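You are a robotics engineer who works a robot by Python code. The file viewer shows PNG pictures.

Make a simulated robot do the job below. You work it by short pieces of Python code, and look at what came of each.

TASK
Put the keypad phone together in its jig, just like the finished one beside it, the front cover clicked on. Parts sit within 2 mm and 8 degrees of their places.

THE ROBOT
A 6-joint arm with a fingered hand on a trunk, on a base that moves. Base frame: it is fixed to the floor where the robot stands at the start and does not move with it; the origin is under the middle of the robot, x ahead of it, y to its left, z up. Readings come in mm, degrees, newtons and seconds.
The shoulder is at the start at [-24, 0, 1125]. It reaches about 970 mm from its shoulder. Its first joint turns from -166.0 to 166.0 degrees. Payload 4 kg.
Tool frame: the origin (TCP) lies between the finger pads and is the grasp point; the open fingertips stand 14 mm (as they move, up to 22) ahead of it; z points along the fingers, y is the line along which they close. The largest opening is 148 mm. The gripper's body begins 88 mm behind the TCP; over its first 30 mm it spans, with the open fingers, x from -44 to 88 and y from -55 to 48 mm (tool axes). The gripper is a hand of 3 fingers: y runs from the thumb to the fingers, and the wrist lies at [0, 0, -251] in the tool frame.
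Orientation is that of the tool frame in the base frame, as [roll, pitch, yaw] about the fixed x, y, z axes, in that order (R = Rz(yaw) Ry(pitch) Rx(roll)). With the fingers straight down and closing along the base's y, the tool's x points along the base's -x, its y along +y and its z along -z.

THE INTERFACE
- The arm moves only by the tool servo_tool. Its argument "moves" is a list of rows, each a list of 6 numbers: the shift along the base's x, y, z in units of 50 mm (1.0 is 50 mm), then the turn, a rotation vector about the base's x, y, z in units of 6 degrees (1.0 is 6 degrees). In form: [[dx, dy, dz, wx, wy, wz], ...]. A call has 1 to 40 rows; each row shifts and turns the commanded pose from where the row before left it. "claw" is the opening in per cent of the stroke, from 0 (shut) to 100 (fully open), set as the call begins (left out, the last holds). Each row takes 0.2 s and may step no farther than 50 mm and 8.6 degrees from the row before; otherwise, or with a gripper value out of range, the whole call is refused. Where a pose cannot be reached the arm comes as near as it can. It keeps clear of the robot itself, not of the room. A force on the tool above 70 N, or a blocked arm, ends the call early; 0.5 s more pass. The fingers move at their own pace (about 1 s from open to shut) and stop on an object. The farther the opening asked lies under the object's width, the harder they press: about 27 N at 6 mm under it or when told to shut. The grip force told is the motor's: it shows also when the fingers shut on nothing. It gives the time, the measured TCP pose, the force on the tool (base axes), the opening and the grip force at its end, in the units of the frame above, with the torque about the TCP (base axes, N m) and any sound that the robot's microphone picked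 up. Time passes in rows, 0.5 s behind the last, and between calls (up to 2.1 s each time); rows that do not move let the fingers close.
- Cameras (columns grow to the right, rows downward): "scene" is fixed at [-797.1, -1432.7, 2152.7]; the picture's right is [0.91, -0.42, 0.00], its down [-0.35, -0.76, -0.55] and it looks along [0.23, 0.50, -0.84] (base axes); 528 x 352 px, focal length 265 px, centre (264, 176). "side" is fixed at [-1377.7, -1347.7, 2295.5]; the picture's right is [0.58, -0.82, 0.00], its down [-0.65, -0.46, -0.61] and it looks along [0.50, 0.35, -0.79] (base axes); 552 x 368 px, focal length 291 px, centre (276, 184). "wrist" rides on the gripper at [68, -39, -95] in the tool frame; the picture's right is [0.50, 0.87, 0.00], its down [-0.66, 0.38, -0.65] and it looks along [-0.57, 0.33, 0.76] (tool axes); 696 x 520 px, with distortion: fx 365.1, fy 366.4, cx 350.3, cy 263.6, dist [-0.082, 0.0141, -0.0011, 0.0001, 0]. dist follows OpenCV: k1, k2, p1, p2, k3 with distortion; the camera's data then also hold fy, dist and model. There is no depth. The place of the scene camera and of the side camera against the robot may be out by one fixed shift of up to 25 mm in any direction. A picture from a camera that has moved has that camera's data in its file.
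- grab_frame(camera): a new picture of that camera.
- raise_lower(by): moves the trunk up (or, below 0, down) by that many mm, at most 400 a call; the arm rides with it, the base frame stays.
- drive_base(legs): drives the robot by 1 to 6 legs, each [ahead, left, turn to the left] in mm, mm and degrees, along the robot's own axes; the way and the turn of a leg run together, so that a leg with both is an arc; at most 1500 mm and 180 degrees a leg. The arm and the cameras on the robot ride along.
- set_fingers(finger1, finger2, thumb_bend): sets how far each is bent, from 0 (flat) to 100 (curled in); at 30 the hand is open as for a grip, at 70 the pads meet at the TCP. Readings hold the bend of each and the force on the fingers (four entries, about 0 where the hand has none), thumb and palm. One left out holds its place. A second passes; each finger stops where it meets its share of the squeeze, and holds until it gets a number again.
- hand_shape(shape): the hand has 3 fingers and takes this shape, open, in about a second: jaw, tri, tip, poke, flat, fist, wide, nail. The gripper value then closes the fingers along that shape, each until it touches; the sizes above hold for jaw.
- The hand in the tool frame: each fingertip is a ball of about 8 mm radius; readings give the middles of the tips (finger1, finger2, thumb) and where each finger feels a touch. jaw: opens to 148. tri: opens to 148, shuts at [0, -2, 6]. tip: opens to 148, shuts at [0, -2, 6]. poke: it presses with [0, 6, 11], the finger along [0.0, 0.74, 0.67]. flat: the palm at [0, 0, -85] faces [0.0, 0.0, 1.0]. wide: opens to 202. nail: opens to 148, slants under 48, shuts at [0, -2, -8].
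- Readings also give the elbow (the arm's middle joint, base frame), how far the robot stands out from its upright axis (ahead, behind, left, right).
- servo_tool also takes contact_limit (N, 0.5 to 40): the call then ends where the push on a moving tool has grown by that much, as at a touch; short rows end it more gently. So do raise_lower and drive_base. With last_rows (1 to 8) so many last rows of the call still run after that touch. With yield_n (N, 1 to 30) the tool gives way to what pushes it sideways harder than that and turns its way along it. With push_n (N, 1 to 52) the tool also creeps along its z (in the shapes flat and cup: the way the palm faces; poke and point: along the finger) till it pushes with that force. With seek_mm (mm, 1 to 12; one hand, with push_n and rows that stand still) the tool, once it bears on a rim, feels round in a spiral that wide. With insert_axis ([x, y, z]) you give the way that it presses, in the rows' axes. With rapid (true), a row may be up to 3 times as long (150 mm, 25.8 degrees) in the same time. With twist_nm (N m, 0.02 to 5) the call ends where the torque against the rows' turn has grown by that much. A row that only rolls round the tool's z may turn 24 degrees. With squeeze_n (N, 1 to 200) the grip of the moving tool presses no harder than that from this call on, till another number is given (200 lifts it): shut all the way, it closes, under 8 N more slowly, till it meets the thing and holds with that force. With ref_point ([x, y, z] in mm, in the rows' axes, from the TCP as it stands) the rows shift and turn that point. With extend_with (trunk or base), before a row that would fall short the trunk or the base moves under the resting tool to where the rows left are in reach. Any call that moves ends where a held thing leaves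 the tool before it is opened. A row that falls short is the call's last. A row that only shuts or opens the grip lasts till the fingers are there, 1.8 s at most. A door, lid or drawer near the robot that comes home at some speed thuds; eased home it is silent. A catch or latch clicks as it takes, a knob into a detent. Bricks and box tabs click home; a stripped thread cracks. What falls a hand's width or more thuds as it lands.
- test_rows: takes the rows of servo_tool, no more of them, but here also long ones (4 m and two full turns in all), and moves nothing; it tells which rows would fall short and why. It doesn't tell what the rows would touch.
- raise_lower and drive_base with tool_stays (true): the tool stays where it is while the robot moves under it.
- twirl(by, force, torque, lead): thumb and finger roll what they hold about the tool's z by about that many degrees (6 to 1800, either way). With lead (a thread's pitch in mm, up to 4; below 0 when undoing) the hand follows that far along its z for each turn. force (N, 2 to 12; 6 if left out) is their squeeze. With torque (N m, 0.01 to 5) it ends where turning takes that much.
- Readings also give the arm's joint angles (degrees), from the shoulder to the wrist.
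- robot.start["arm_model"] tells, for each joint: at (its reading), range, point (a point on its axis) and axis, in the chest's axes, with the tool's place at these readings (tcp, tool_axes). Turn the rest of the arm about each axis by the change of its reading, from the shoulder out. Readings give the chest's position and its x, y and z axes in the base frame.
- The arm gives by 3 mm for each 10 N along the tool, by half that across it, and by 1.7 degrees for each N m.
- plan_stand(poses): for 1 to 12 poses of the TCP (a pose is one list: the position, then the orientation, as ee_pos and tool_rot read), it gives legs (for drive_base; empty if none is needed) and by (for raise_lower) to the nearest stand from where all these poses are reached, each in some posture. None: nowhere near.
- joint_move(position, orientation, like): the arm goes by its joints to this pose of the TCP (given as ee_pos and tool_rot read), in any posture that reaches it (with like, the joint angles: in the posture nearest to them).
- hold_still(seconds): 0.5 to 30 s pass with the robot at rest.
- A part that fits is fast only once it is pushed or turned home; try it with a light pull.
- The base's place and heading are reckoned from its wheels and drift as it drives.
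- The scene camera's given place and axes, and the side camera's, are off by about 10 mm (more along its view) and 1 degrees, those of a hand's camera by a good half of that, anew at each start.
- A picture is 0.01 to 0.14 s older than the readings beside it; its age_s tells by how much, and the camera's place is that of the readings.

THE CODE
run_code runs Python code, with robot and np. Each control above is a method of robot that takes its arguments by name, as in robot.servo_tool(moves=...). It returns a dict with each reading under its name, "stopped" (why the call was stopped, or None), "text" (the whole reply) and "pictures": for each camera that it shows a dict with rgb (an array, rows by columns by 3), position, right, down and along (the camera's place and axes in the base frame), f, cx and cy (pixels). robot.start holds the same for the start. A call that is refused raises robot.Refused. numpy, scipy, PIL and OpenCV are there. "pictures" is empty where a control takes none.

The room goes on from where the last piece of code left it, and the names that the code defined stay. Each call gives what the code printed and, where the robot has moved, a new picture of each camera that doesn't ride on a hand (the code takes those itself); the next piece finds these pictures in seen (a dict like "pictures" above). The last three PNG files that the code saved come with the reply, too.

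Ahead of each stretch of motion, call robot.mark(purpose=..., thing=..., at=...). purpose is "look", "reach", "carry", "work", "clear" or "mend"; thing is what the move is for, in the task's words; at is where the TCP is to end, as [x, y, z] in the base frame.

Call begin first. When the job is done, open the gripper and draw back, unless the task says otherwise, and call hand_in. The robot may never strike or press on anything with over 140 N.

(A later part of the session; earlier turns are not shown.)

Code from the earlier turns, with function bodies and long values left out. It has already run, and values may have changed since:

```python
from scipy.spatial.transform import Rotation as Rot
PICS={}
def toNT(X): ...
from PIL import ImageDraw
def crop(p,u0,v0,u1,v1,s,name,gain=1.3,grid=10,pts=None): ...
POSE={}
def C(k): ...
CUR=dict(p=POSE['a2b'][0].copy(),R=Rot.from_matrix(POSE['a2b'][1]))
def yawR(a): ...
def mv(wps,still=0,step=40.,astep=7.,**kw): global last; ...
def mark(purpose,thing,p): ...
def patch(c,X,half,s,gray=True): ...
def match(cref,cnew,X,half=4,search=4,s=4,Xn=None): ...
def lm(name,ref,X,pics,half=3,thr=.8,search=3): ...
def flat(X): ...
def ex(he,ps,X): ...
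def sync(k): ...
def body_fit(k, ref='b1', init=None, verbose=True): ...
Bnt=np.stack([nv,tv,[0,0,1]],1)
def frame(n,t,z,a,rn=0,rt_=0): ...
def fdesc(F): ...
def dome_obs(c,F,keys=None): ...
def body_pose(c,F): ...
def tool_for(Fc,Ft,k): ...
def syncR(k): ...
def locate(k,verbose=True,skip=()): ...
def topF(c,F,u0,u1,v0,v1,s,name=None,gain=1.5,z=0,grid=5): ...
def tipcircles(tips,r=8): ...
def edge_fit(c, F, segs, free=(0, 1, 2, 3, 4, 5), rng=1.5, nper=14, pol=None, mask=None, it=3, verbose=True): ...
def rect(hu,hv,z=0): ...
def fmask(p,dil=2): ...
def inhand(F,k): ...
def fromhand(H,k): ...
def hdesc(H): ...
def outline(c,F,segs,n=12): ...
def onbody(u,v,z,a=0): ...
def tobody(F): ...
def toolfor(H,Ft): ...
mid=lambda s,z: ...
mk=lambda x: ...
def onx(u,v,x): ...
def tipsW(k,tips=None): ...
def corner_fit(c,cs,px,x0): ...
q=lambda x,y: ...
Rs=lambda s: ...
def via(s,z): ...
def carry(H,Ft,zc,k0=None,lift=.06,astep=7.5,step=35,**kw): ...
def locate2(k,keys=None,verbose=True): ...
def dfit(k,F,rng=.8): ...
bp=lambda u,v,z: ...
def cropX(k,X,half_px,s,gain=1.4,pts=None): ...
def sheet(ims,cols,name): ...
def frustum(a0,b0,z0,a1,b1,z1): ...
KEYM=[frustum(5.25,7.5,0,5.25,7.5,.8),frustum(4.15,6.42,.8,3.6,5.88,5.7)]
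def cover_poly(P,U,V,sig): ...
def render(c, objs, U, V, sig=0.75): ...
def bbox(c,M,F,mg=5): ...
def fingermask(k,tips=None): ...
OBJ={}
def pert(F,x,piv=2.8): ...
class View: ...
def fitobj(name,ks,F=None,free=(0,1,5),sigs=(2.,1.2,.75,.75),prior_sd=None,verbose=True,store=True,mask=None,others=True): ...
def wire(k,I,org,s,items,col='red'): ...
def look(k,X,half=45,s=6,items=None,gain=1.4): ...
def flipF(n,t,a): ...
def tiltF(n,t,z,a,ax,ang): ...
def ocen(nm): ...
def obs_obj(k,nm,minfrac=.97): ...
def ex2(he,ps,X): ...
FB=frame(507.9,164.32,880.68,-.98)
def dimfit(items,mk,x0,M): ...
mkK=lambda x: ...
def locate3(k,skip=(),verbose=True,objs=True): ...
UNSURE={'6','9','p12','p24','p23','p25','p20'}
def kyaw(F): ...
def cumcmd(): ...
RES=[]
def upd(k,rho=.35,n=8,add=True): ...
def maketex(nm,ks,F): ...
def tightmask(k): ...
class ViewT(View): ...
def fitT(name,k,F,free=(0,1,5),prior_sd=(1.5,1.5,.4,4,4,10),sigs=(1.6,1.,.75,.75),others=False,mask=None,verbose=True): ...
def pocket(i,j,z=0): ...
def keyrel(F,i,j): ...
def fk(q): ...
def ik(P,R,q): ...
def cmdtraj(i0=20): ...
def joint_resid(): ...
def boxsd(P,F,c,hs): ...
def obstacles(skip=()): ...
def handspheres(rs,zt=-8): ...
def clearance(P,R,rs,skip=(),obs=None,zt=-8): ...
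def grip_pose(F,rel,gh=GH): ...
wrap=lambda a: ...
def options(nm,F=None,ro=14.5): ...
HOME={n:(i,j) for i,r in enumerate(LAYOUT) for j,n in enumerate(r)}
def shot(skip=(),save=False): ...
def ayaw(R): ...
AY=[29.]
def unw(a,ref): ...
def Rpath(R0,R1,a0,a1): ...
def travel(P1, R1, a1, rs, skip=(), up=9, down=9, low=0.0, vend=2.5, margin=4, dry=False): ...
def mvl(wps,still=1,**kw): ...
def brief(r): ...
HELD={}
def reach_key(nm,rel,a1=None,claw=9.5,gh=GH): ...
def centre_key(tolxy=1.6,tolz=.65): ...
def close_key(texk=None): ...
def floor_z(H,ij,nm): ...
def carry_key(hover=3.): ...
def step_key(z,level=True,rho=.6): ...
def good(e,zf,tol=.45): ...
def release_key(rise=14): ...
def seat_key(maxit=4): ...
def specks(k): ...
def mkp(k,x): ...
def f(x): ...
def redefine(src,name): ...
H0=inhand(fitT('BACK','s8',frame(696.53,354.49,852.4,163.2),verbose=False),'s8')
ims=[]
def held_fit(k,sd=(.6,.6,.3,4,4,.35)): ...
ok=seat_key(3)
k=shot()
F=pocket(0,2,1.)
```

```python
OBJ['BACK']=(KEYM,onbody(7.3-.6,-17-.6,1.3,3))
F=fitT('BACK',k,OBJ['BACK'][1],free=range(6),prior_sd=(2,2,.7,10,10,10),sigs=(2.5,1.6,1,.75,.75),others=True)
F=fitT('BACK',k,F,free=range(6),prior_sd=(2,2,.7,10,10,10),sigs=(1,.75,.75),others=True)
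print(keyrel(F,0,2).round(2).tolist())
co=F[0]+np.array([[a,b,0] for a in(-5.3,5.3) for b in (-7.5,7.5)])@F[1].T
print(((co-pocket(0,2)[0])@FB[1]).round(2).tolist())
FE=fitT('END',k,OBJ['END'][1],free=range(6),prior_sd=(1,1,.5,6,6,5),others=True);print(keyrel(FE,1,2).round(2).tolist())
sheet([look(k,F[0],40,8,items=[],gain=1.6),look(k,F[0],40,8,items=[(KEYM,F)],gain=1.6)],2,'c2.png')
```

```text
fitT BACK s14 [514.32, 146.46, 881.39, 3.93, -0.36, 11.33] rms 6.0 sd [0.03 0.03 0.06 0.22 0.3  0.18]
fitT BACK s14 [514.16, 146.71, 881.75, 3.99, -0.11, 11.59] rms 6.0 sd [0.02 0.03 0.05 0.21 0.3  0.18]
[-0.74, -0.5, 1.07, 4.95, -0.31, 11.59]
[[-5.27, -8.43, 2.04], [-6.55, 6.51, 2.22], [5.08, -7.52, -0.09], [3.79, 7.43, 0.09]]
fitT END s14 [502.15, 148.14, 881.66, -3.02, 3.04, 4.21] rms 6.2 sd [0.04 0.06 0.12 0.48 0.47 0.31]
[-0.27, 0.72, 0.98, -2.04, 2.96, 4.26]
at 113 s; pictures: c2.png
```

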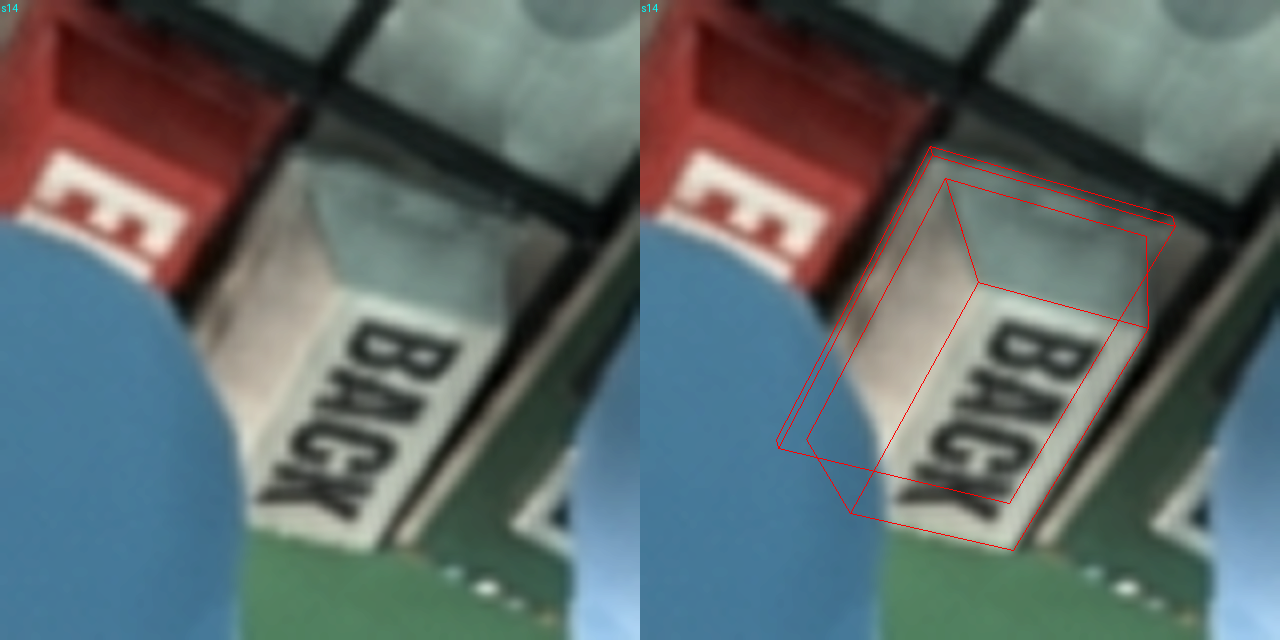

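```python
OBJ['BACK']=(KEYM,F);UNSURE.add('BACK')
P=onbody(7.3-1.0,-17,5.0)[0];R=Rot.from_matrix(FB[1]@Bnt.T)*yawR(-30)
for r in (14.5,13,11.3): print(r,clearance(P,R,r,skip=['BACK']),clearance(P,R,r))
mark('mend','BACK key',P)
mvl(travel(P,R,unw(ayaw(R),AY[0]),15.,up=0,down=7,vend=2))
k=shot();upd(k);print('tcp',((POSE[k][0]-pocket(0,2)[0])@FB[1]).round(2),'tips',((tipsW(k)-pocket(0,2)[0])@FB[1]).round(1).tolist())
F2=fitT('BACK',k,F,free=range(6),prior_sd=(1,1,.5,6,6,6),others=True);print(keyrel(F2,0,2).round(2).tolist())
sheet([look(k,F[0],45,7,items=[],gain=1.8),look(k,F[0],45,7,items=[(KEYM,F2)],gain=1.8)],2,'c2.png')
```

```text
14.5 (-0.4, 'END') (-0.4, 'END')
13 (-1.0, 'END') (-1.0, 'END')
11.3 (-0.5, 'END') (-0.7, 'BACK')
t 115.4  ee [512.6 146.1 885.8] F [-0.1, -0.8, 0.3] gap 14.4 ff [0.0, 0.0, 0.0] tips [[13.4, 7.8, -7.9], [-12.5, 7.4, -8.9], [0.5, -15.5, -7.5]] touch None j6 -55.4 
loc s15 [514.1  146.92 885.36] d [-0.16 -0.05  0.22] sd [0.03 0.02 0.08] 35 bad []
resid [ 0.28 -0.28 -0.35]
tcp [-0.8 -0.3  4.7] tips [[-8.5, 13.2, 12.6], [13.7, -0.2, 13.6], [-9.0, -13.5, 12.1]]
fitT BACK s15 [514.94, 146.96, 881.08, 3.36, -0.84, 12.39] rms 5.4 sd [0.09 0.01 0.1  0.16 0.19 0.15]
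[0.04, -0.23, 0.4, 4.31, -1.05, 12.37]
at 115 s; pictures: scene, side, c2.png
```

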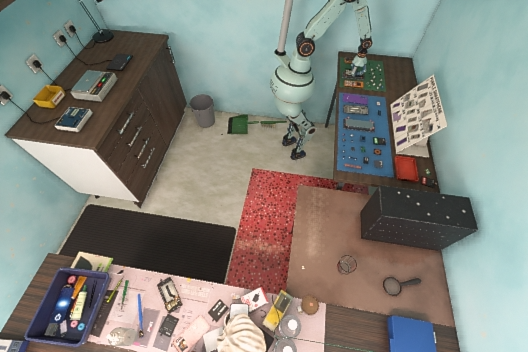

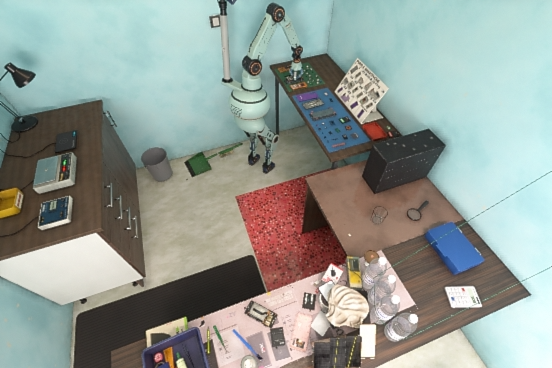

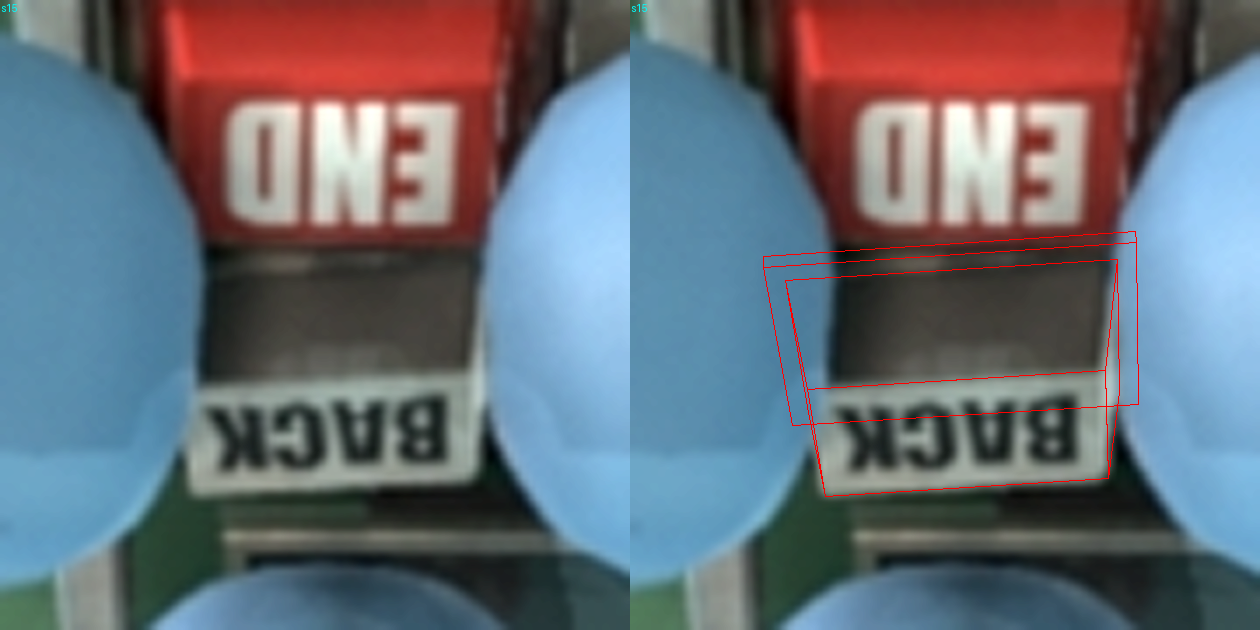

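```python
def fitT2(name,ks,F,free=range(6),prior_sd=(2,2,1,10,10,10),sigs=(1.,.75,.75),others=True):
    tot=np.zeros(6);free=list(free)
    for sig in sigs:
        vs=[ViewT(k,name,F,mg=3+sig,others=others) for k in ks];vs=[v for v in vs if v.ok]
        for it in range(4):
            r0=np.concatenate([v.res(F,sig,upd=True) for v in vs]);J=[]
            for j in free:
                x=np.zeros(6);x[j]=.03 if j<3 else .3;J.append((np.concatenate([v.res(pert(F,x),sig) for v in vs])-r0)/x[j])
            J=np.array(J).T;s2=(r0**2).mean()*12;P=np.diag(1/np.array(prior_sd,float)[free]**2)
            Hh=J.T@J/s2+P;x=np.zeros(6);x[free]=-np.linalg.solve(Hh,J.T@r0/s2+P@tot[free])
            x*=min(1,.6/max(np.abs(x[:3]).max(),np.abs(x[3:]).max()/8,1e-9));F=pert(F,x);tot+=x
            if np.abs(x[:3]).max()<.01 and np.abs(x[3:]).max()<.1: break
    return F
def corners(F,ij):
    co=F[0]+np.array([[a,b,0] for a in(-5.3,5.3) for b in (-7.5,7.5)])@F[1].T
    return ((co-pocket(*ij)[0])@FB[1]).round(2).tolist()
F3=fitT2('BACK',['s14','s15'],F);print(keyrel(F3,0,2).round(2).tolist(),corners(F3,(0,2)))
FE=fitT2('END',['s14','s15'],OBJ['END'][1]);print(keyrel(FE,1,2).round(2).tolist())
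print(KEYM)
```

```text
[-1.0, -0.29, 1.57, 4.23, -1.01, 12.64] [[-5.59, -8.16, 2.74], [-6.73, 6.8, 2.73], [4.72, -7.38, 0.42], [3.58, 7.58, 0.4]]
[0.32, 0.06, 0.45, 0.21, 0.21, 0.86]
[array([[ 5.3,  7.5,  0. ],
       [-5.3,  7.5,  0. ],
       [-5.3, -7.5,  0. ],
       [ 5.3, -7.5,  0. ],
       [ 5.3,  7.5,  0.6],
       [-5.3,  7.5,  0.6],
       [-5.3, -7.5,  0.6],
       [ 5.3, -7.5,  0.6]]), array([[ 4.4,  6.7,  0.6],
       [-4.4,  6.7,  0.6],
       [-4.4, -6.7,  0.6],
       [ 4.4, -6.7,  0.6],
       [ 3.6,  5.9,  5.7],
       [-3.6,  5.9,  5.7],
       [-3.6, -5.9,  5.7],
       [ 3.6, -5.9,  5.7]])]
at 115 s; pictures: none, as the robot has not moved
```

```python
OBJ['BACK']=(KEYM,F3);OBJ['END']=(KEYM,FE)
mv([(CUR['p']+FB[1]@[0,.3,.5],CUR['R'],5)],still=3,claw=2,squeeze_n=2)
k=shot();upd(k);print('tcp',((POSE[k][0]-pocket(0,2)[0])@FB[1]).round(2),'tips',((tipsW(k)-pocket(0,2)[0])@FB[1]).round(1).tolist())
F2=fitT('BACK',k,F3,free=(0,1,5),others=True);print(keyrel(F2,0,2).round(2).tolist())
sheet([look(k,F[0],45,7,items=[],gain=2.2),look(k,F[0],45,7,items=[(KEYM,F3)],gain=2.2)],2,'c2.png')
```

```text
t 116.6  ee [514.7 147.  886.2] F [-0.36, 0.28, 0.64] gap 9.8 ff [3.5, 0.0, 3.5] tips [[12.0, 8.6, -7.3], [-8.3, 4.4, -9.2], [-0.5, -13.9, -7.1]] touch [[10.1, 0.9, 0.2], None, [4.4, -8.6, -0.8]] j6 -55.4 
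loc s16 [514.57 146.75 886.01] d [-0.99  0.06 -0.14] sd [0.03 0.02 0.08] 35 bad ['finslot']
resid [ 0.62 -0.63 -0.16]
tcp [-0.3 -0.5  5.3] tips [[-6.4, 13.0, 12.6], [9.0, -0.8, 14.5], [-6.9, -12.7, 12.4]]
fitT BACK s16 [513.97, 146.86, 882.25, 3.78, -0.9, 12.65] rms 5.0 sd [0.02 0.01 0.26]
[-0.93, -0.35, 1.57, 4.73, -1.12, 12.63]
at 117 s; pictures: scene, side, c2.png
```

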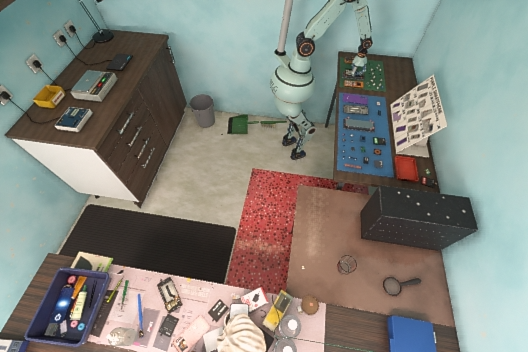

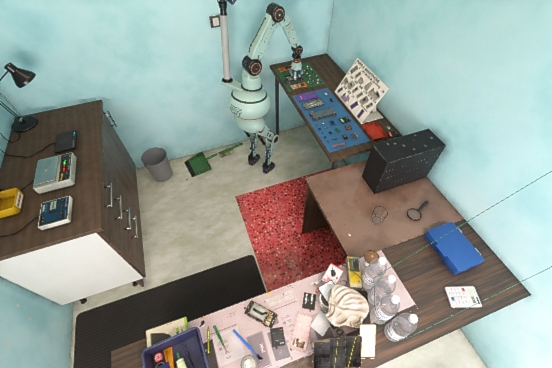

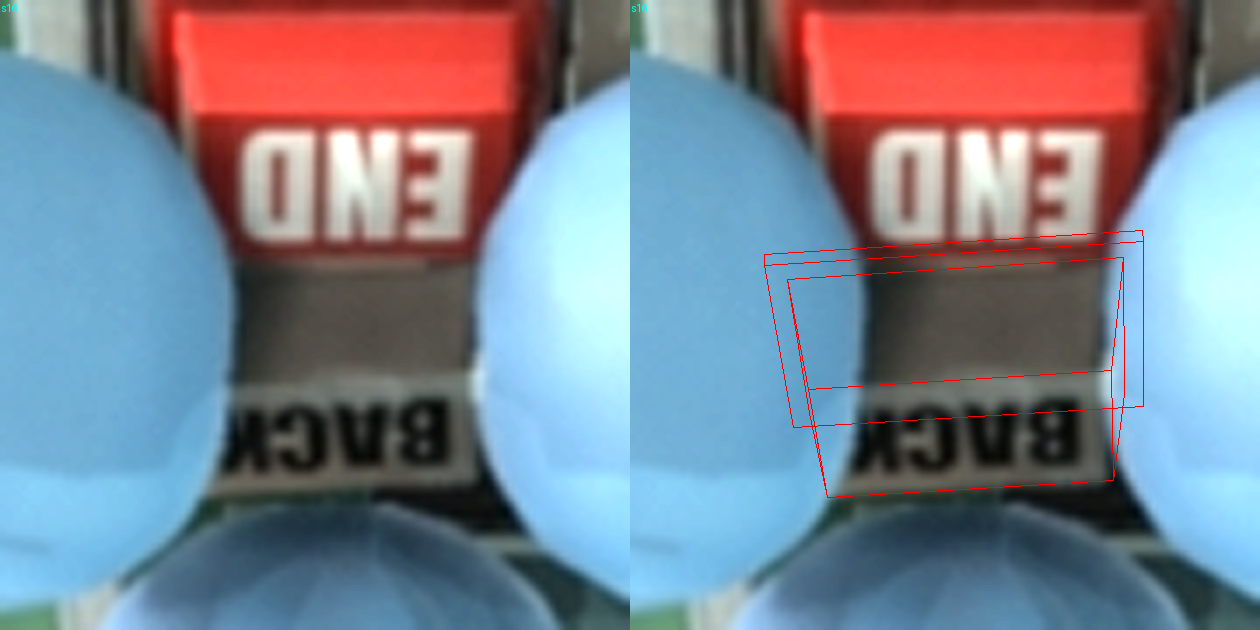

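```python
mv([],still=2,claw=9.5)
mv([(CUR['p']+FB[1]@[0,.3,1.5],CUR['R'],5)],still=1)
k=shot();upd(k);print('tcp',((POSE[k][0]-pocket(0,2)[0])@FB[1]).round(2),'tips',((tipsW(k)-pocket(0,2)[0])@FB[1]).round(1).tolist())
F2=fitT('BACK',k,F3,free=(0,1,5),others=True);print(keyrel(F2,0,2).round(2).tolist())
FE2=fitT('END',k,FE,free=(0,1,3,4,5),others=True);print(keyrel(FE2,1,2).round(2).tolist())
sheet([look(k,F[0],45,7,items=[],gain=2.2),look(k,F[0],45,7,items=[(KEYM,F3),(KEYM,FE)],gain=2.2)],2,'c2.png')
```

```text
t 117.6  ee [514.7 147.1 886.1] F [-0.11, -0.11, 0.09] gap 13.5 ff [0.1, 0.0, 0.0] tips [[13.2, 7.4, -8.1], [-12.1, 6.6, -9.5], [0.3, -16.1, -8.8]] touch None j6 -55.3 
t 118.1  ee [513.2 147.2 888.1] F [-0.4, 0.6, -0.2] gap 14.3 ff [0.0, 0.0, 0.1] tips [[12.9, 6.9, -7.9], [-12.3, 7.3, -7.9], [-0.5, -15.5, -7.6]] touch None j6 -55.3 
loc s17 [514.5  146.75 887.91] d [-0.18 -0.99 -0.05] sd [0.03 0.02 0.08] 35 bad ['p05']
resid [ 0.46 -0.79  0.2 ]
tcp [-0.4 -0.5  7.2] tips [[-8.1, 12.0, 15.1], [13.9, -0.3, 15.2], [-7.7, -14.1, 14.8]]
fitT BACK s17 [513.97, 146.88, 882.25, 3.35, -0.81, 12.65] rms 5.4 sd [0.01 0.01 0.14]
[-0.93, -0.33, 1.57, 4.31, -1.02, 12.64]
fitT END s17 [503.0, 147.6, 881.13, -1.06, 0.31, -2.18] rms 5.1 sd [0.02 0.01 0.18 0.32 0.15]
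[0.58, 0.2, 0.45, -0.09, 0.34, -2.18]
at 118 s; pictures: scene, side, c2.png
```

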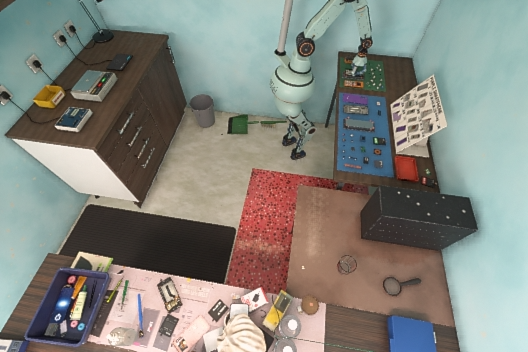

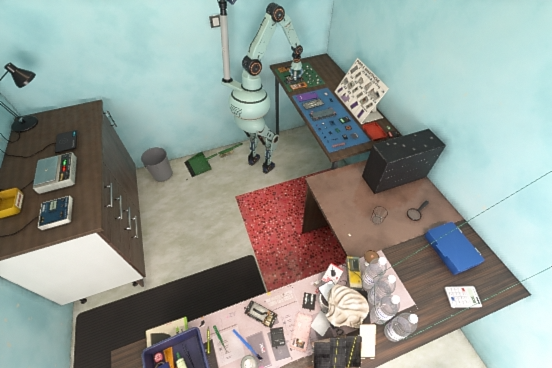

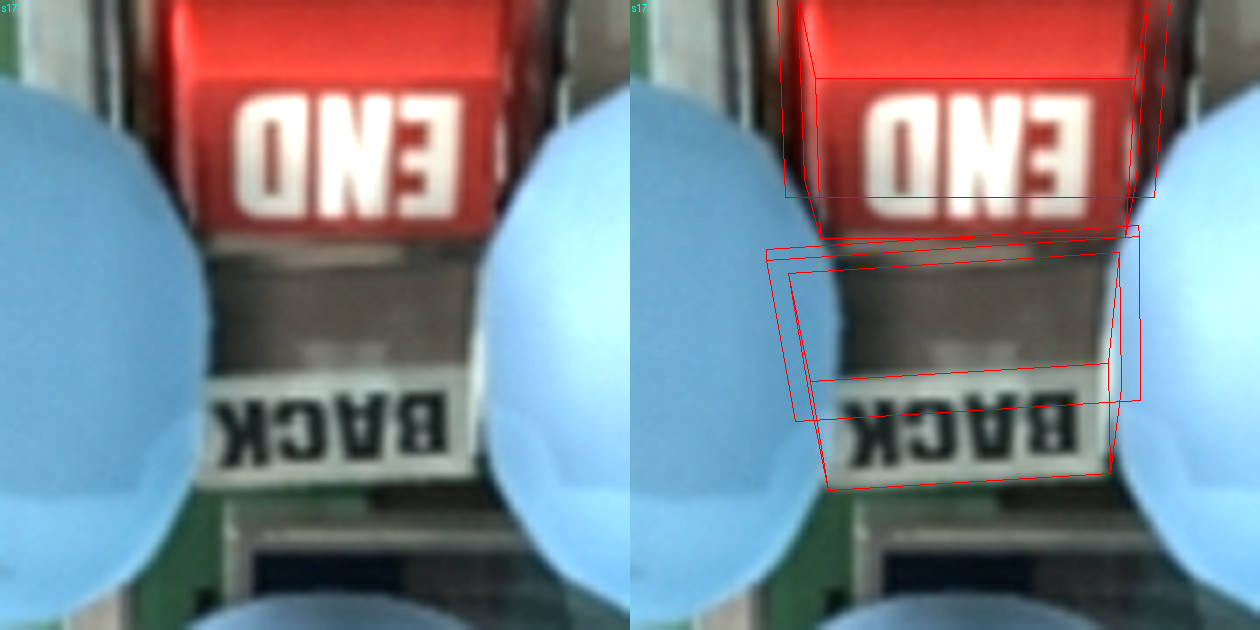

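```python
OBJ['END']=(KEYM,pocket(1,2,.45));OBJ['END']=(KEYM,fitT('END',k,FE,free=(0,1,5),others=True))
mv([(CUR['p']+FB[1]@[0,.3,-.5],CUR['R'],5)],still=3,claw=2,squeeze_n=2)
k=shot();upd(k);print('tcp',((POSE[k][0]-pocket(0,2)[0])@FB[1]).round(2),'tips',((tipsW(k)-pocket(0,2)[0])@FB[1]).round(1).tolist())
F2=fitT('BACK',k,F3,free=(0,1,5),others=True);print(keyrel(F2,0,2).round(2).tolist())
sheet([look(k,F[0],45,7,items=[],gain=2.2),look(k,F[0],45,7,items=[(KEYM,F3),OBJ['END']],gain=2.2)],2,'c2.png')
```

```text
fitT END s17 [502.72, 147.59, 881.13, -0.81, 0.23, 0.86] rms 5.1 sd [0.01 0.01 0.14]
t 119.5  ee [513.4 147.1 888.1] F [-0.29, -0.11, -0.13] gap 5.8 ff [0.0, 0.0, 0.1] tips [[8.0, 4.9, -9.4], [-7.3, 3.8, -9.1], [0.3, -9.8, -8.6]] touch None j6 -55.3 
loc s18 [514.66 146.77 887.9 ] d [-0.18 -0.95 -0.01] sd [0.03 0.02 0.07] 34 bad []
resid [ 0.55 -0.94  0.61]
tcp [-0.2 -0.4  7.2] tips [[-4.7, 7.8, 16.6], [8.0, -0.8, 16.3], [-5.4, -8.8, 15.8]]
fitT BACK s18 [513.64, 146.8, 882.25, -2.13, 0.43, 12.67] rms 5.9 sd [0.09 1.48 1.65]
[-1.26, -0.42, 1.57, -1.18, 0.21, 12.68]
at 120 s; pictures: scene, side, c2.png
```

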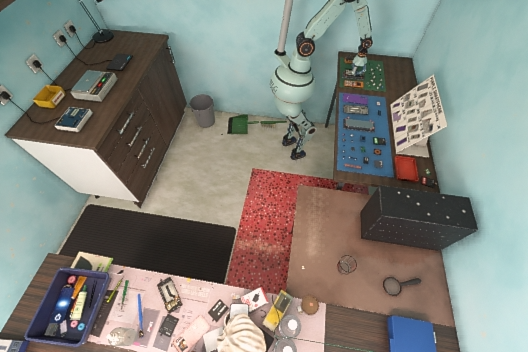

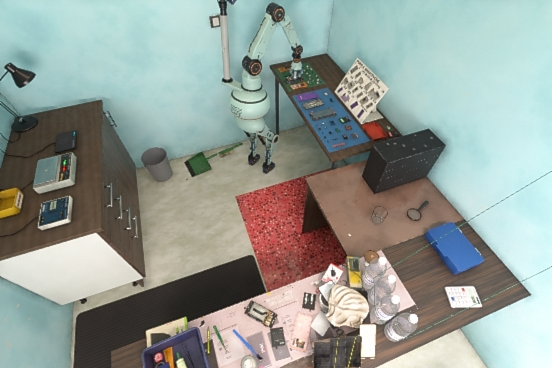

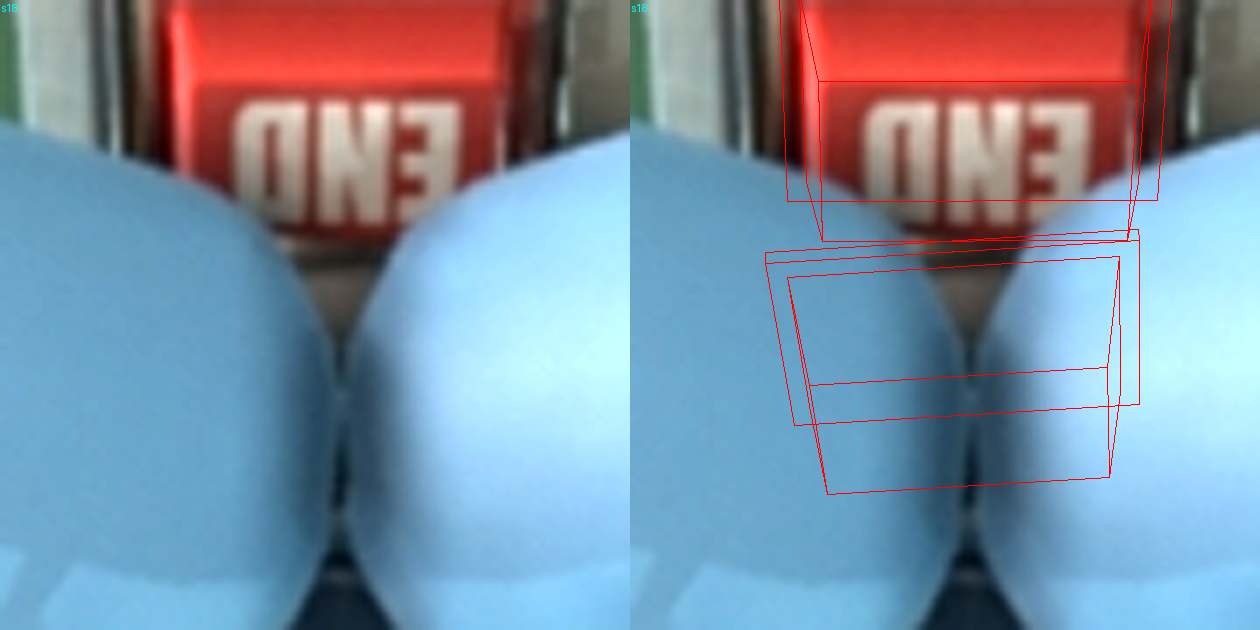

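```python
mv([],still=2,claw=9.5)
k=shot();upd(k);print('tcp',((POSE[k][0]-pocket(0,2)[0])@FB[1]).round(2),'tips',((tipsW(k)-pocket(0,2)[0])@FB[1]).round(1).tolist())
F2=fitT('BACK',k,F3,free=(0,1,5),others=True);print(keyrel(F2,0,2).round(2).tolist())
F4=fitT('BACK',k,pocket(0,2,.45),free=(0,1,5),others=True);print(keyrel(F4,0,2).round(2).tolist())
sheet([look(k,F[0],45,5,items=[],gain=2.2),look(k,F[0],45,5,items=[(KEYM,F2)],gain=2.2),look(k,F[0],45,5,items=[(KEYM,F4)],gain=2.2)],3,'c2.png')
```

```text
t 120.5  ee [513.4 147.1 888.1] F [-0.07, 0.2, -0.01] gap 13.4 ff [0.0, 0.0, 0.1] tips [[13.2, 8.1, -8.1], [-12.9, 7.2, -8.0], [0.0, -15.2, -7.6]] touch None j6 -55.3 
loc s19 [514.67 146.78 887.85] d [-0.17 -0.95 -0.06] sd [0.03 0.02 0.08] 35 bad ['finslot']
resid [ 0.44 -0.76  0.52]
tcp [-0.2 -0.4  7.2] tips [[-7.6, 13.2, 15.3], [14.5, -0.7, 15.2], [-7.9, -13.6, 14.7]]
fitT BACK s19 [513.92, 146.87, 882.25, 3.93, -0.94, 12.64] rms 5.4 sd [0.01 0.01 0.17]
[-0.99, -0.35, 1.57, 4.88, -1.15, 12.63]
fitT BACK s19 [515.33, 146.97, 881.13, 4.09, 0.0, 0.0] rms 6.1 sd [0.02 0.02 0.21]
[0.42, -0.22, 0.45, 5.07, 0.0, 0.0]
at 121 s; pictures: scene, side, c2.png
```

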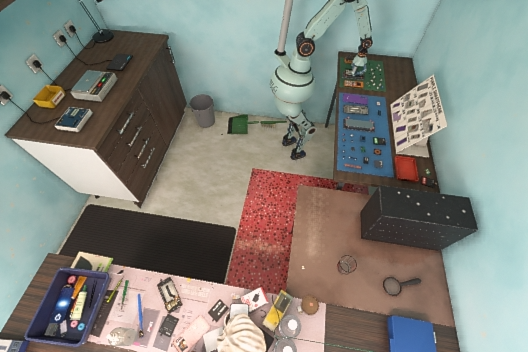

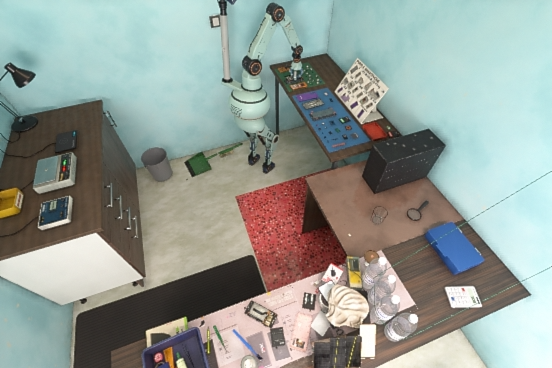

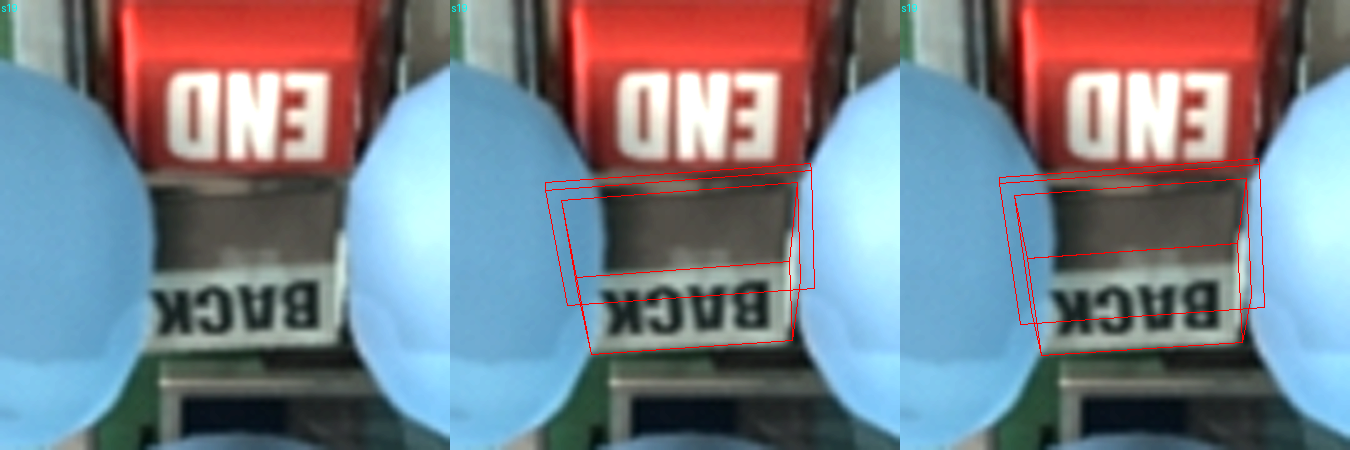

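```python
P=onbody(7.3+1.3,-17-.1,5.2)[0];R=CUR['R']
for r in (15,14,13,12,11.3): print(r,clearance(P,R,r,skip=['BACK']),clearance(P,R,r))
assert min(clearance(P,R,r,skip=['BACK'])[0] for r in (15,14,13,12))>0
mv([(P,R,3)],still=1)
k=shot();upd(k);print('tcp',((POSE[k][0]-pocket(0,2)[0])@FB[1]).round(2))
print([clearance(POSE[k][0],Rot.from_matrix(POSE[k][1]),r,skip=['BACK']) for r in (15,14,13,12)])
```

```text
15 (0.4, 'END') (0.4, 'END')
14 (0.5, 'END') (0.1, 'BACK')
13 (1.0, 'END') (-0.7, 'BACK')
12 (0.8, 'END') (-1.3, 'BACK')
11.3 (0.7, 'END') (-1.8, 'BACK')
t 121.0  ee [517.  147.5 885.3] F [0.1, 0.5, 0.8] gap 13.5 ff [0.0, 0.1, 0.1] tips [[13.2, 8.1, -8.1], [-12.9, 7.2, -8.0], [0.0, -15.2, -7.6]] touch None j6 -55.3 
loc s20 [516.93 147.08 885.87] d [-0.61  0.47 -0.21] sd [0.03 0.02 0.08] 34 bad []
resid [ 0.72 -0.1   0.15]
tcp [ 2.  -0.1  5.2]
[(1.0, 'END'), (1.2, 'END'), (1.3, 'END'), (1.1, 'END')]
at 121 s; pictures: scene, side
```

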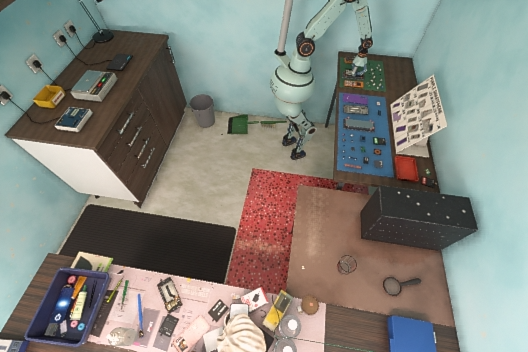

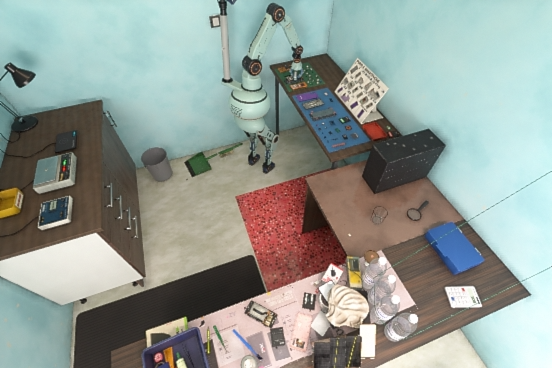

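```python
mv([],still=3,claw=2,squeeze_n=2)
k=shot();upd(k);print('tcp',((POSE[k][0]-pocket(0,2)[0])@FB[1]).round(2),'tips',((tipsW(k)-pocket(0,2)[0])@FB[1]).round(1).tolist())
F2=fitT('BACK',k,F3,free=(0,1,5),others=True);print(keyrel(F2,0,2).round(2).tolist())
F4=fitT('BACK',k,pocket(0,2,.45),free=(0,1,5),others=True);print(keyrel(F4,0,2).round(2).tolist())
sheet([look(k,F[0],45,5,items=[],gain=2.2),look(k,F[0],45,5,items=[(KEYM,F2)],gain=2.2),look(k,F[0],45,5,items=[(KEYM,F4)],gain=2.2)],3,'c2.png')
```

```text
t 122.3  ee [516.4 147.4 885.6] F [-0.45, 0.46, 0.53] gap 8.0 ff [1.3, 0.0, 1.5] tips [[9.9, 6.3, -7.6], [-9.7, 4.7, -9.1], [0.8, -11.0, -9.3]] touch [[5.1, 4.0, -0.8], None, [-2.5, -5.6, -1.1]] j6 -55.3 
loc s21 [516.41 146.6  886.09] d [-0.83  0.05 -0.29] sd [0.03 0.02 0.08] 34 bad ['fCALL', 'fTORCH', 'f1', 'p05', 'S6']
resid [ 0.03 -0.44  0.32]
tcp [ 1.5 -0.6  5.4] tips [[-3.9, 9.8, 13.0], [12.2, -1.4, 14.5], [-4.7, -9.7, 14.7]]
fitT BACK s21 [513.56, 147.11, 882.25, 0.81, -0.24, 12.67] rms 5.9 sd [0.07 0.59 0.81]
[-1.34, -0.11, 1.57, 1.76, -0.45, 12.67]
fitT BACK s21 [515.36, 146.1, 881.13, 1.09, 0.0, 0.0] rms 6.0 sd [0.09 0.25 0.84]
[0.47, -1.09, 0.45, 2.07, 0.0, 0.0]
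at 122 s; pictures: scene, side, c2.png
```

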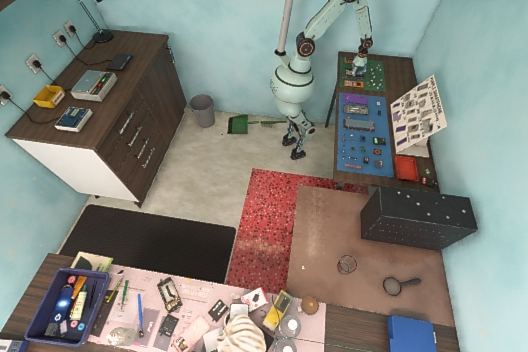

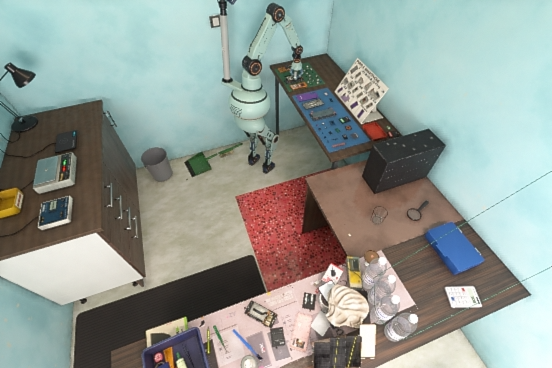

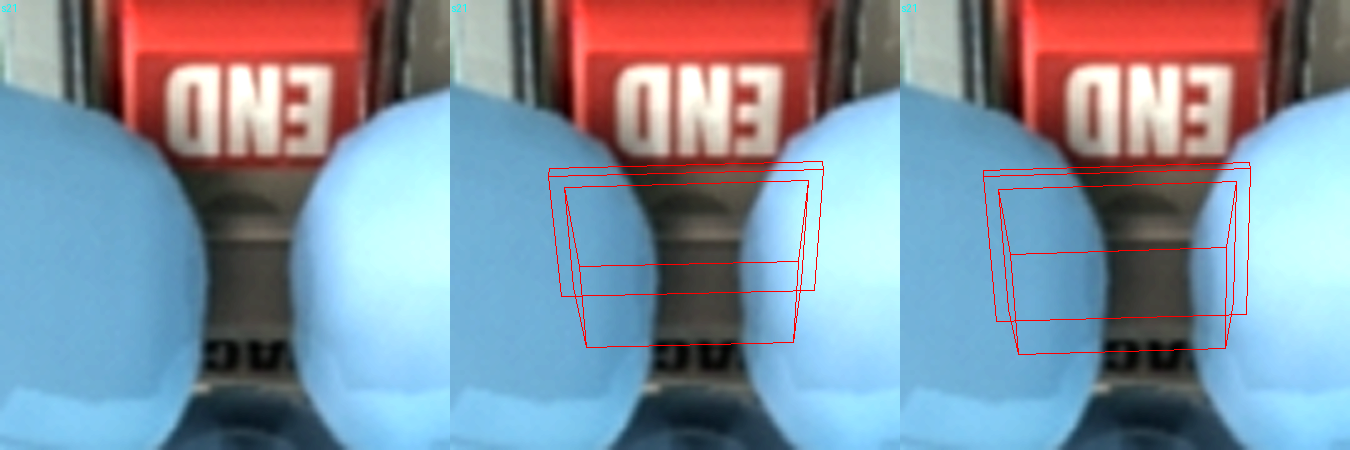

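```python
for tl,u in ((20,.8),(28,1.1),(36,1.6)):
    G=pocket(0,2);F0=(G[0]+G[1]@[u,0,.42+5.3*np.sin(np.radians(tl))],G[1]@Rot.from_euler('y',tl,degrees=True).as_matrix())
    F2=fitT('BACK',k,F0,free=(0,2,4,5),prior_sd=(2,1,2,5,15,5),others=True);print(keyrel(F2,0,2).round(2).tolist(),corners(F2,(0,2)))
sheet([look(k,F[0]+FB[1]@[2,0,2],35,9,items=[],gain=3),look(k,F[0]+FB[1]@[2,0,2],35,9,items=[(KEYM,F2)],gain=3)],2,'c2.png')
```

```text
fitT BACK s21 [514.07, 147.1, 884.62, 1.87, -1.41, 29.01] rms 3.5 sd [0.37 0.43 0.61 0.79]
[-0.84, -0.11, 3.94, 2.72, -1.88, 28.99] [[-5.04, -7.85, 6.55], [-5.9, 7.12, 6.47], [4.22, -7.35, 1.41], [3.36, 7.63, 1.32]]
fitT BACK s21 [516.86, 147.13, 884.41, 1.05, -0.56, 16.06] rms 3.6 sd [0.48 0.64 1.74 1.45]
[1.95, -0.04, 3.73, 1.99, -0.83, 16.05] [[-2.86, -7.71, 5.23], [-3.42, 7.28, 5.16], [7.32, -7.35, 2.29], [6.76, 7.64, 2.23]]
fitT BACK s21 [517.28, 147.21, 882.85, -1.65, 1.3, 43.98] rms 4.3 sd [0.64 0.71 1.65 1.56]
[2.37, 0.05, 2.17, -0.95, 0.62, 44.0] [[-1.59, -7.36, 5.88], [-1.3, 7.63, 5.83], [6.04, -7.54, -1.48], [6.33, 7.46, -1.54]]
at 122 s; pictures: c2.png
```

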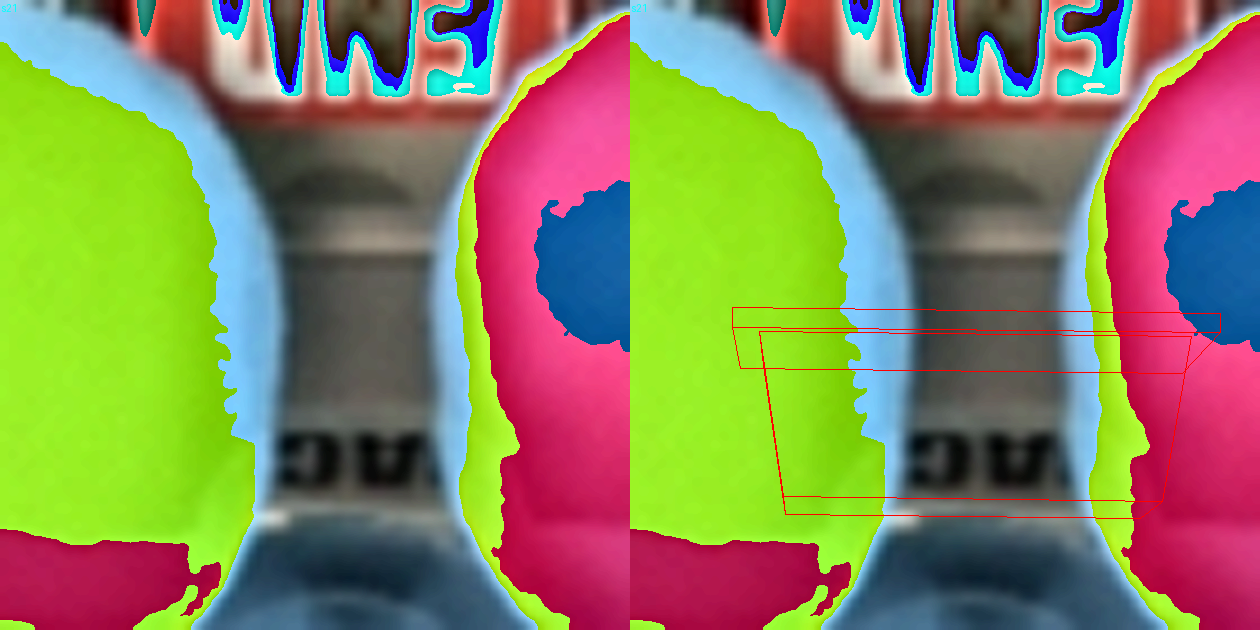

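```python
HELD['nm']='BACK';release_key(12)
```

```text
t 123.4  ee [516.8 147.4 885.3] F [0.0, 0.27, 0.52] gap 13.7 ff [0.0, 0.0, 0.0] tips [[11.6, 7.4, -8.1], [-13.4, 7.7, -7.9], [-1.1, -15.6, -8.9]] touch None j6 -55.3 
t 124.5  ee [515.7 147.1 897.3] F [-0.5, -0.3, 0.0] gap 14.4 ff [0.1, 0.1, 0.0] tips [[12.4, 7.8, -8.1], [-13.4, 7.7, -7.9], [-1.1, -15.6, -8.9]] touch None j6 -55.0 
loc s22 [516.69 146.46 897.32] d [-0.54 -0.44 -0.07] sd [0.03 0.02 0.09] 41 bad ['speck3', '#']
resid [ 0.23 -0.4  -0.45]
SEAT BACK [0.84, 0.02, -0.52, 0.47, 0.14, -0.7]
at 124 s; pictures: scene, side, c2.png
```

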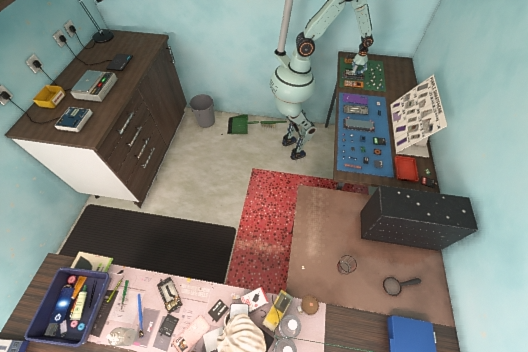

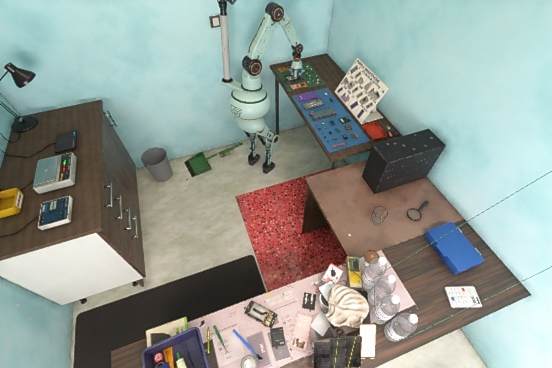

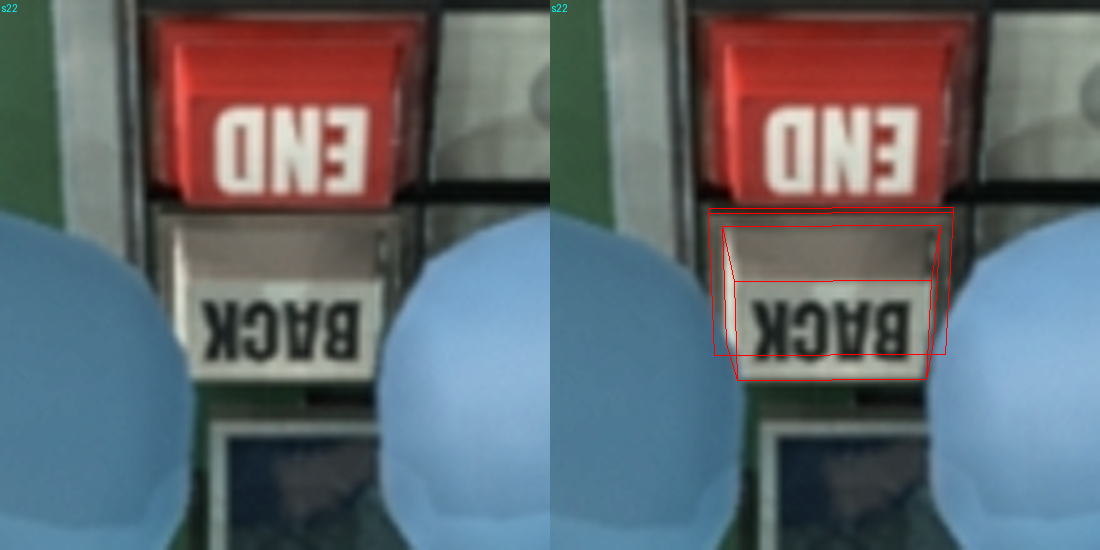

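```python
OBJ['BACK']=(KEYM,fitT('BACK','s22',pocket(0,2,.45),free=(0,1,5),others=True));print(keyrel(OBJ['BACK'][1],0,2).round(2).tolist())
ims=[]
for k in ['k2','k3','k4','k5','k6','k7','k8','s1','s2','s3','s4','s5']:
    I=crop(PICS[k],330,200,385,285,5,None,gain=2.,grid=0);ImageDraw.Draw(I).text((2,2),k+' z%.1f'%POSE[k][0][2],fill='cyan');ims.append(I);print(k,toNT(POSE[k][0]),round(ayaw(Rot.from_matrix(POSE[k][1]))),PICS[k]['tips'].tolist())
sheet(ims,6,'a.png')
```

```text
fitT BACK s22 [515.01, 147.18, 881.13, -0.47, 0.0, 0.0] rms 5.5 sd [0.01 0.01 0.12]
[0.1, -0.02, 0.45, 0.51, 0.0, 0.0]
k2 [590.5 253.6 857.9] -21 [[13.6, 8.0, -7.9], [-12.5, 7.7, -8.5], [0.9, -15.6, -7.9]]
k3 [590.4 254.7 855.2] -20 [[13.6, 8.0, -7.9], [-12.5, 7.7, -8.5], [0.9, -15.6, -7.9]]
k4 [590.4 254.5 855.3] -20 [[10.1, 6.0, -8.2], [-10.3, 5.2, -7.8], [-0.5, -10.8, -8.2]]
k5 [590.4 255.  859.9] -20 [[10.1, 6.0, -8.2], [-10.3, 5.2, -7.8], [-0.5, -10.8, -8.2]]
k6 [504.9 146.9 888.4] 28 [[10.1, 6.0, -8.2], [-10.3, 5.2, -7.8], [-0.5, -10.8, -8.2]]
k7 [504.  146.8 885.1] 28 [[10.1, 6.0, -8.2], [-10.3, 5.2, -7.8], [-0.5, -10.8, -8.2]]
k8 [505.2 147.6 884.2] 28 [[10.1, 6.0, -8.2], [-10.3, 5.2, -7.8], [-0.5, -10.8, -8.2]]
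s1 [590.5 219.7 857. ] 20 [[13.1, 6.8, -8.0], [-13.6, 6.3, -7.6], [0.2, -14.9, -8.4]]
s2 [589.8 220.7 855.4] 19 [[13.1, 6.8, -8.0], [-13.6, 6.3, -7.6], [0.2, -14.9, -8.4]]
s3 [590.  220.6 855.7] 19 [[9.5, 5.5, -7.8], [-10.3, 5.6, -8.2], [0.4, -10.6, -7.5]]
s4 [466.9 181.1 887.8] 26 [[9.5, 5.5, -7.8], [-10.3, 5.6, -8.2], [0.4, -10.6, -7.5]]
s5 [468.  181.1 884.4] 29 [[9.5, 5.5, -7.8], [-9.8, 5.9, -9.6], [0.4, -10.6, -7.5]]
at 124 s; pictures: a.png
```

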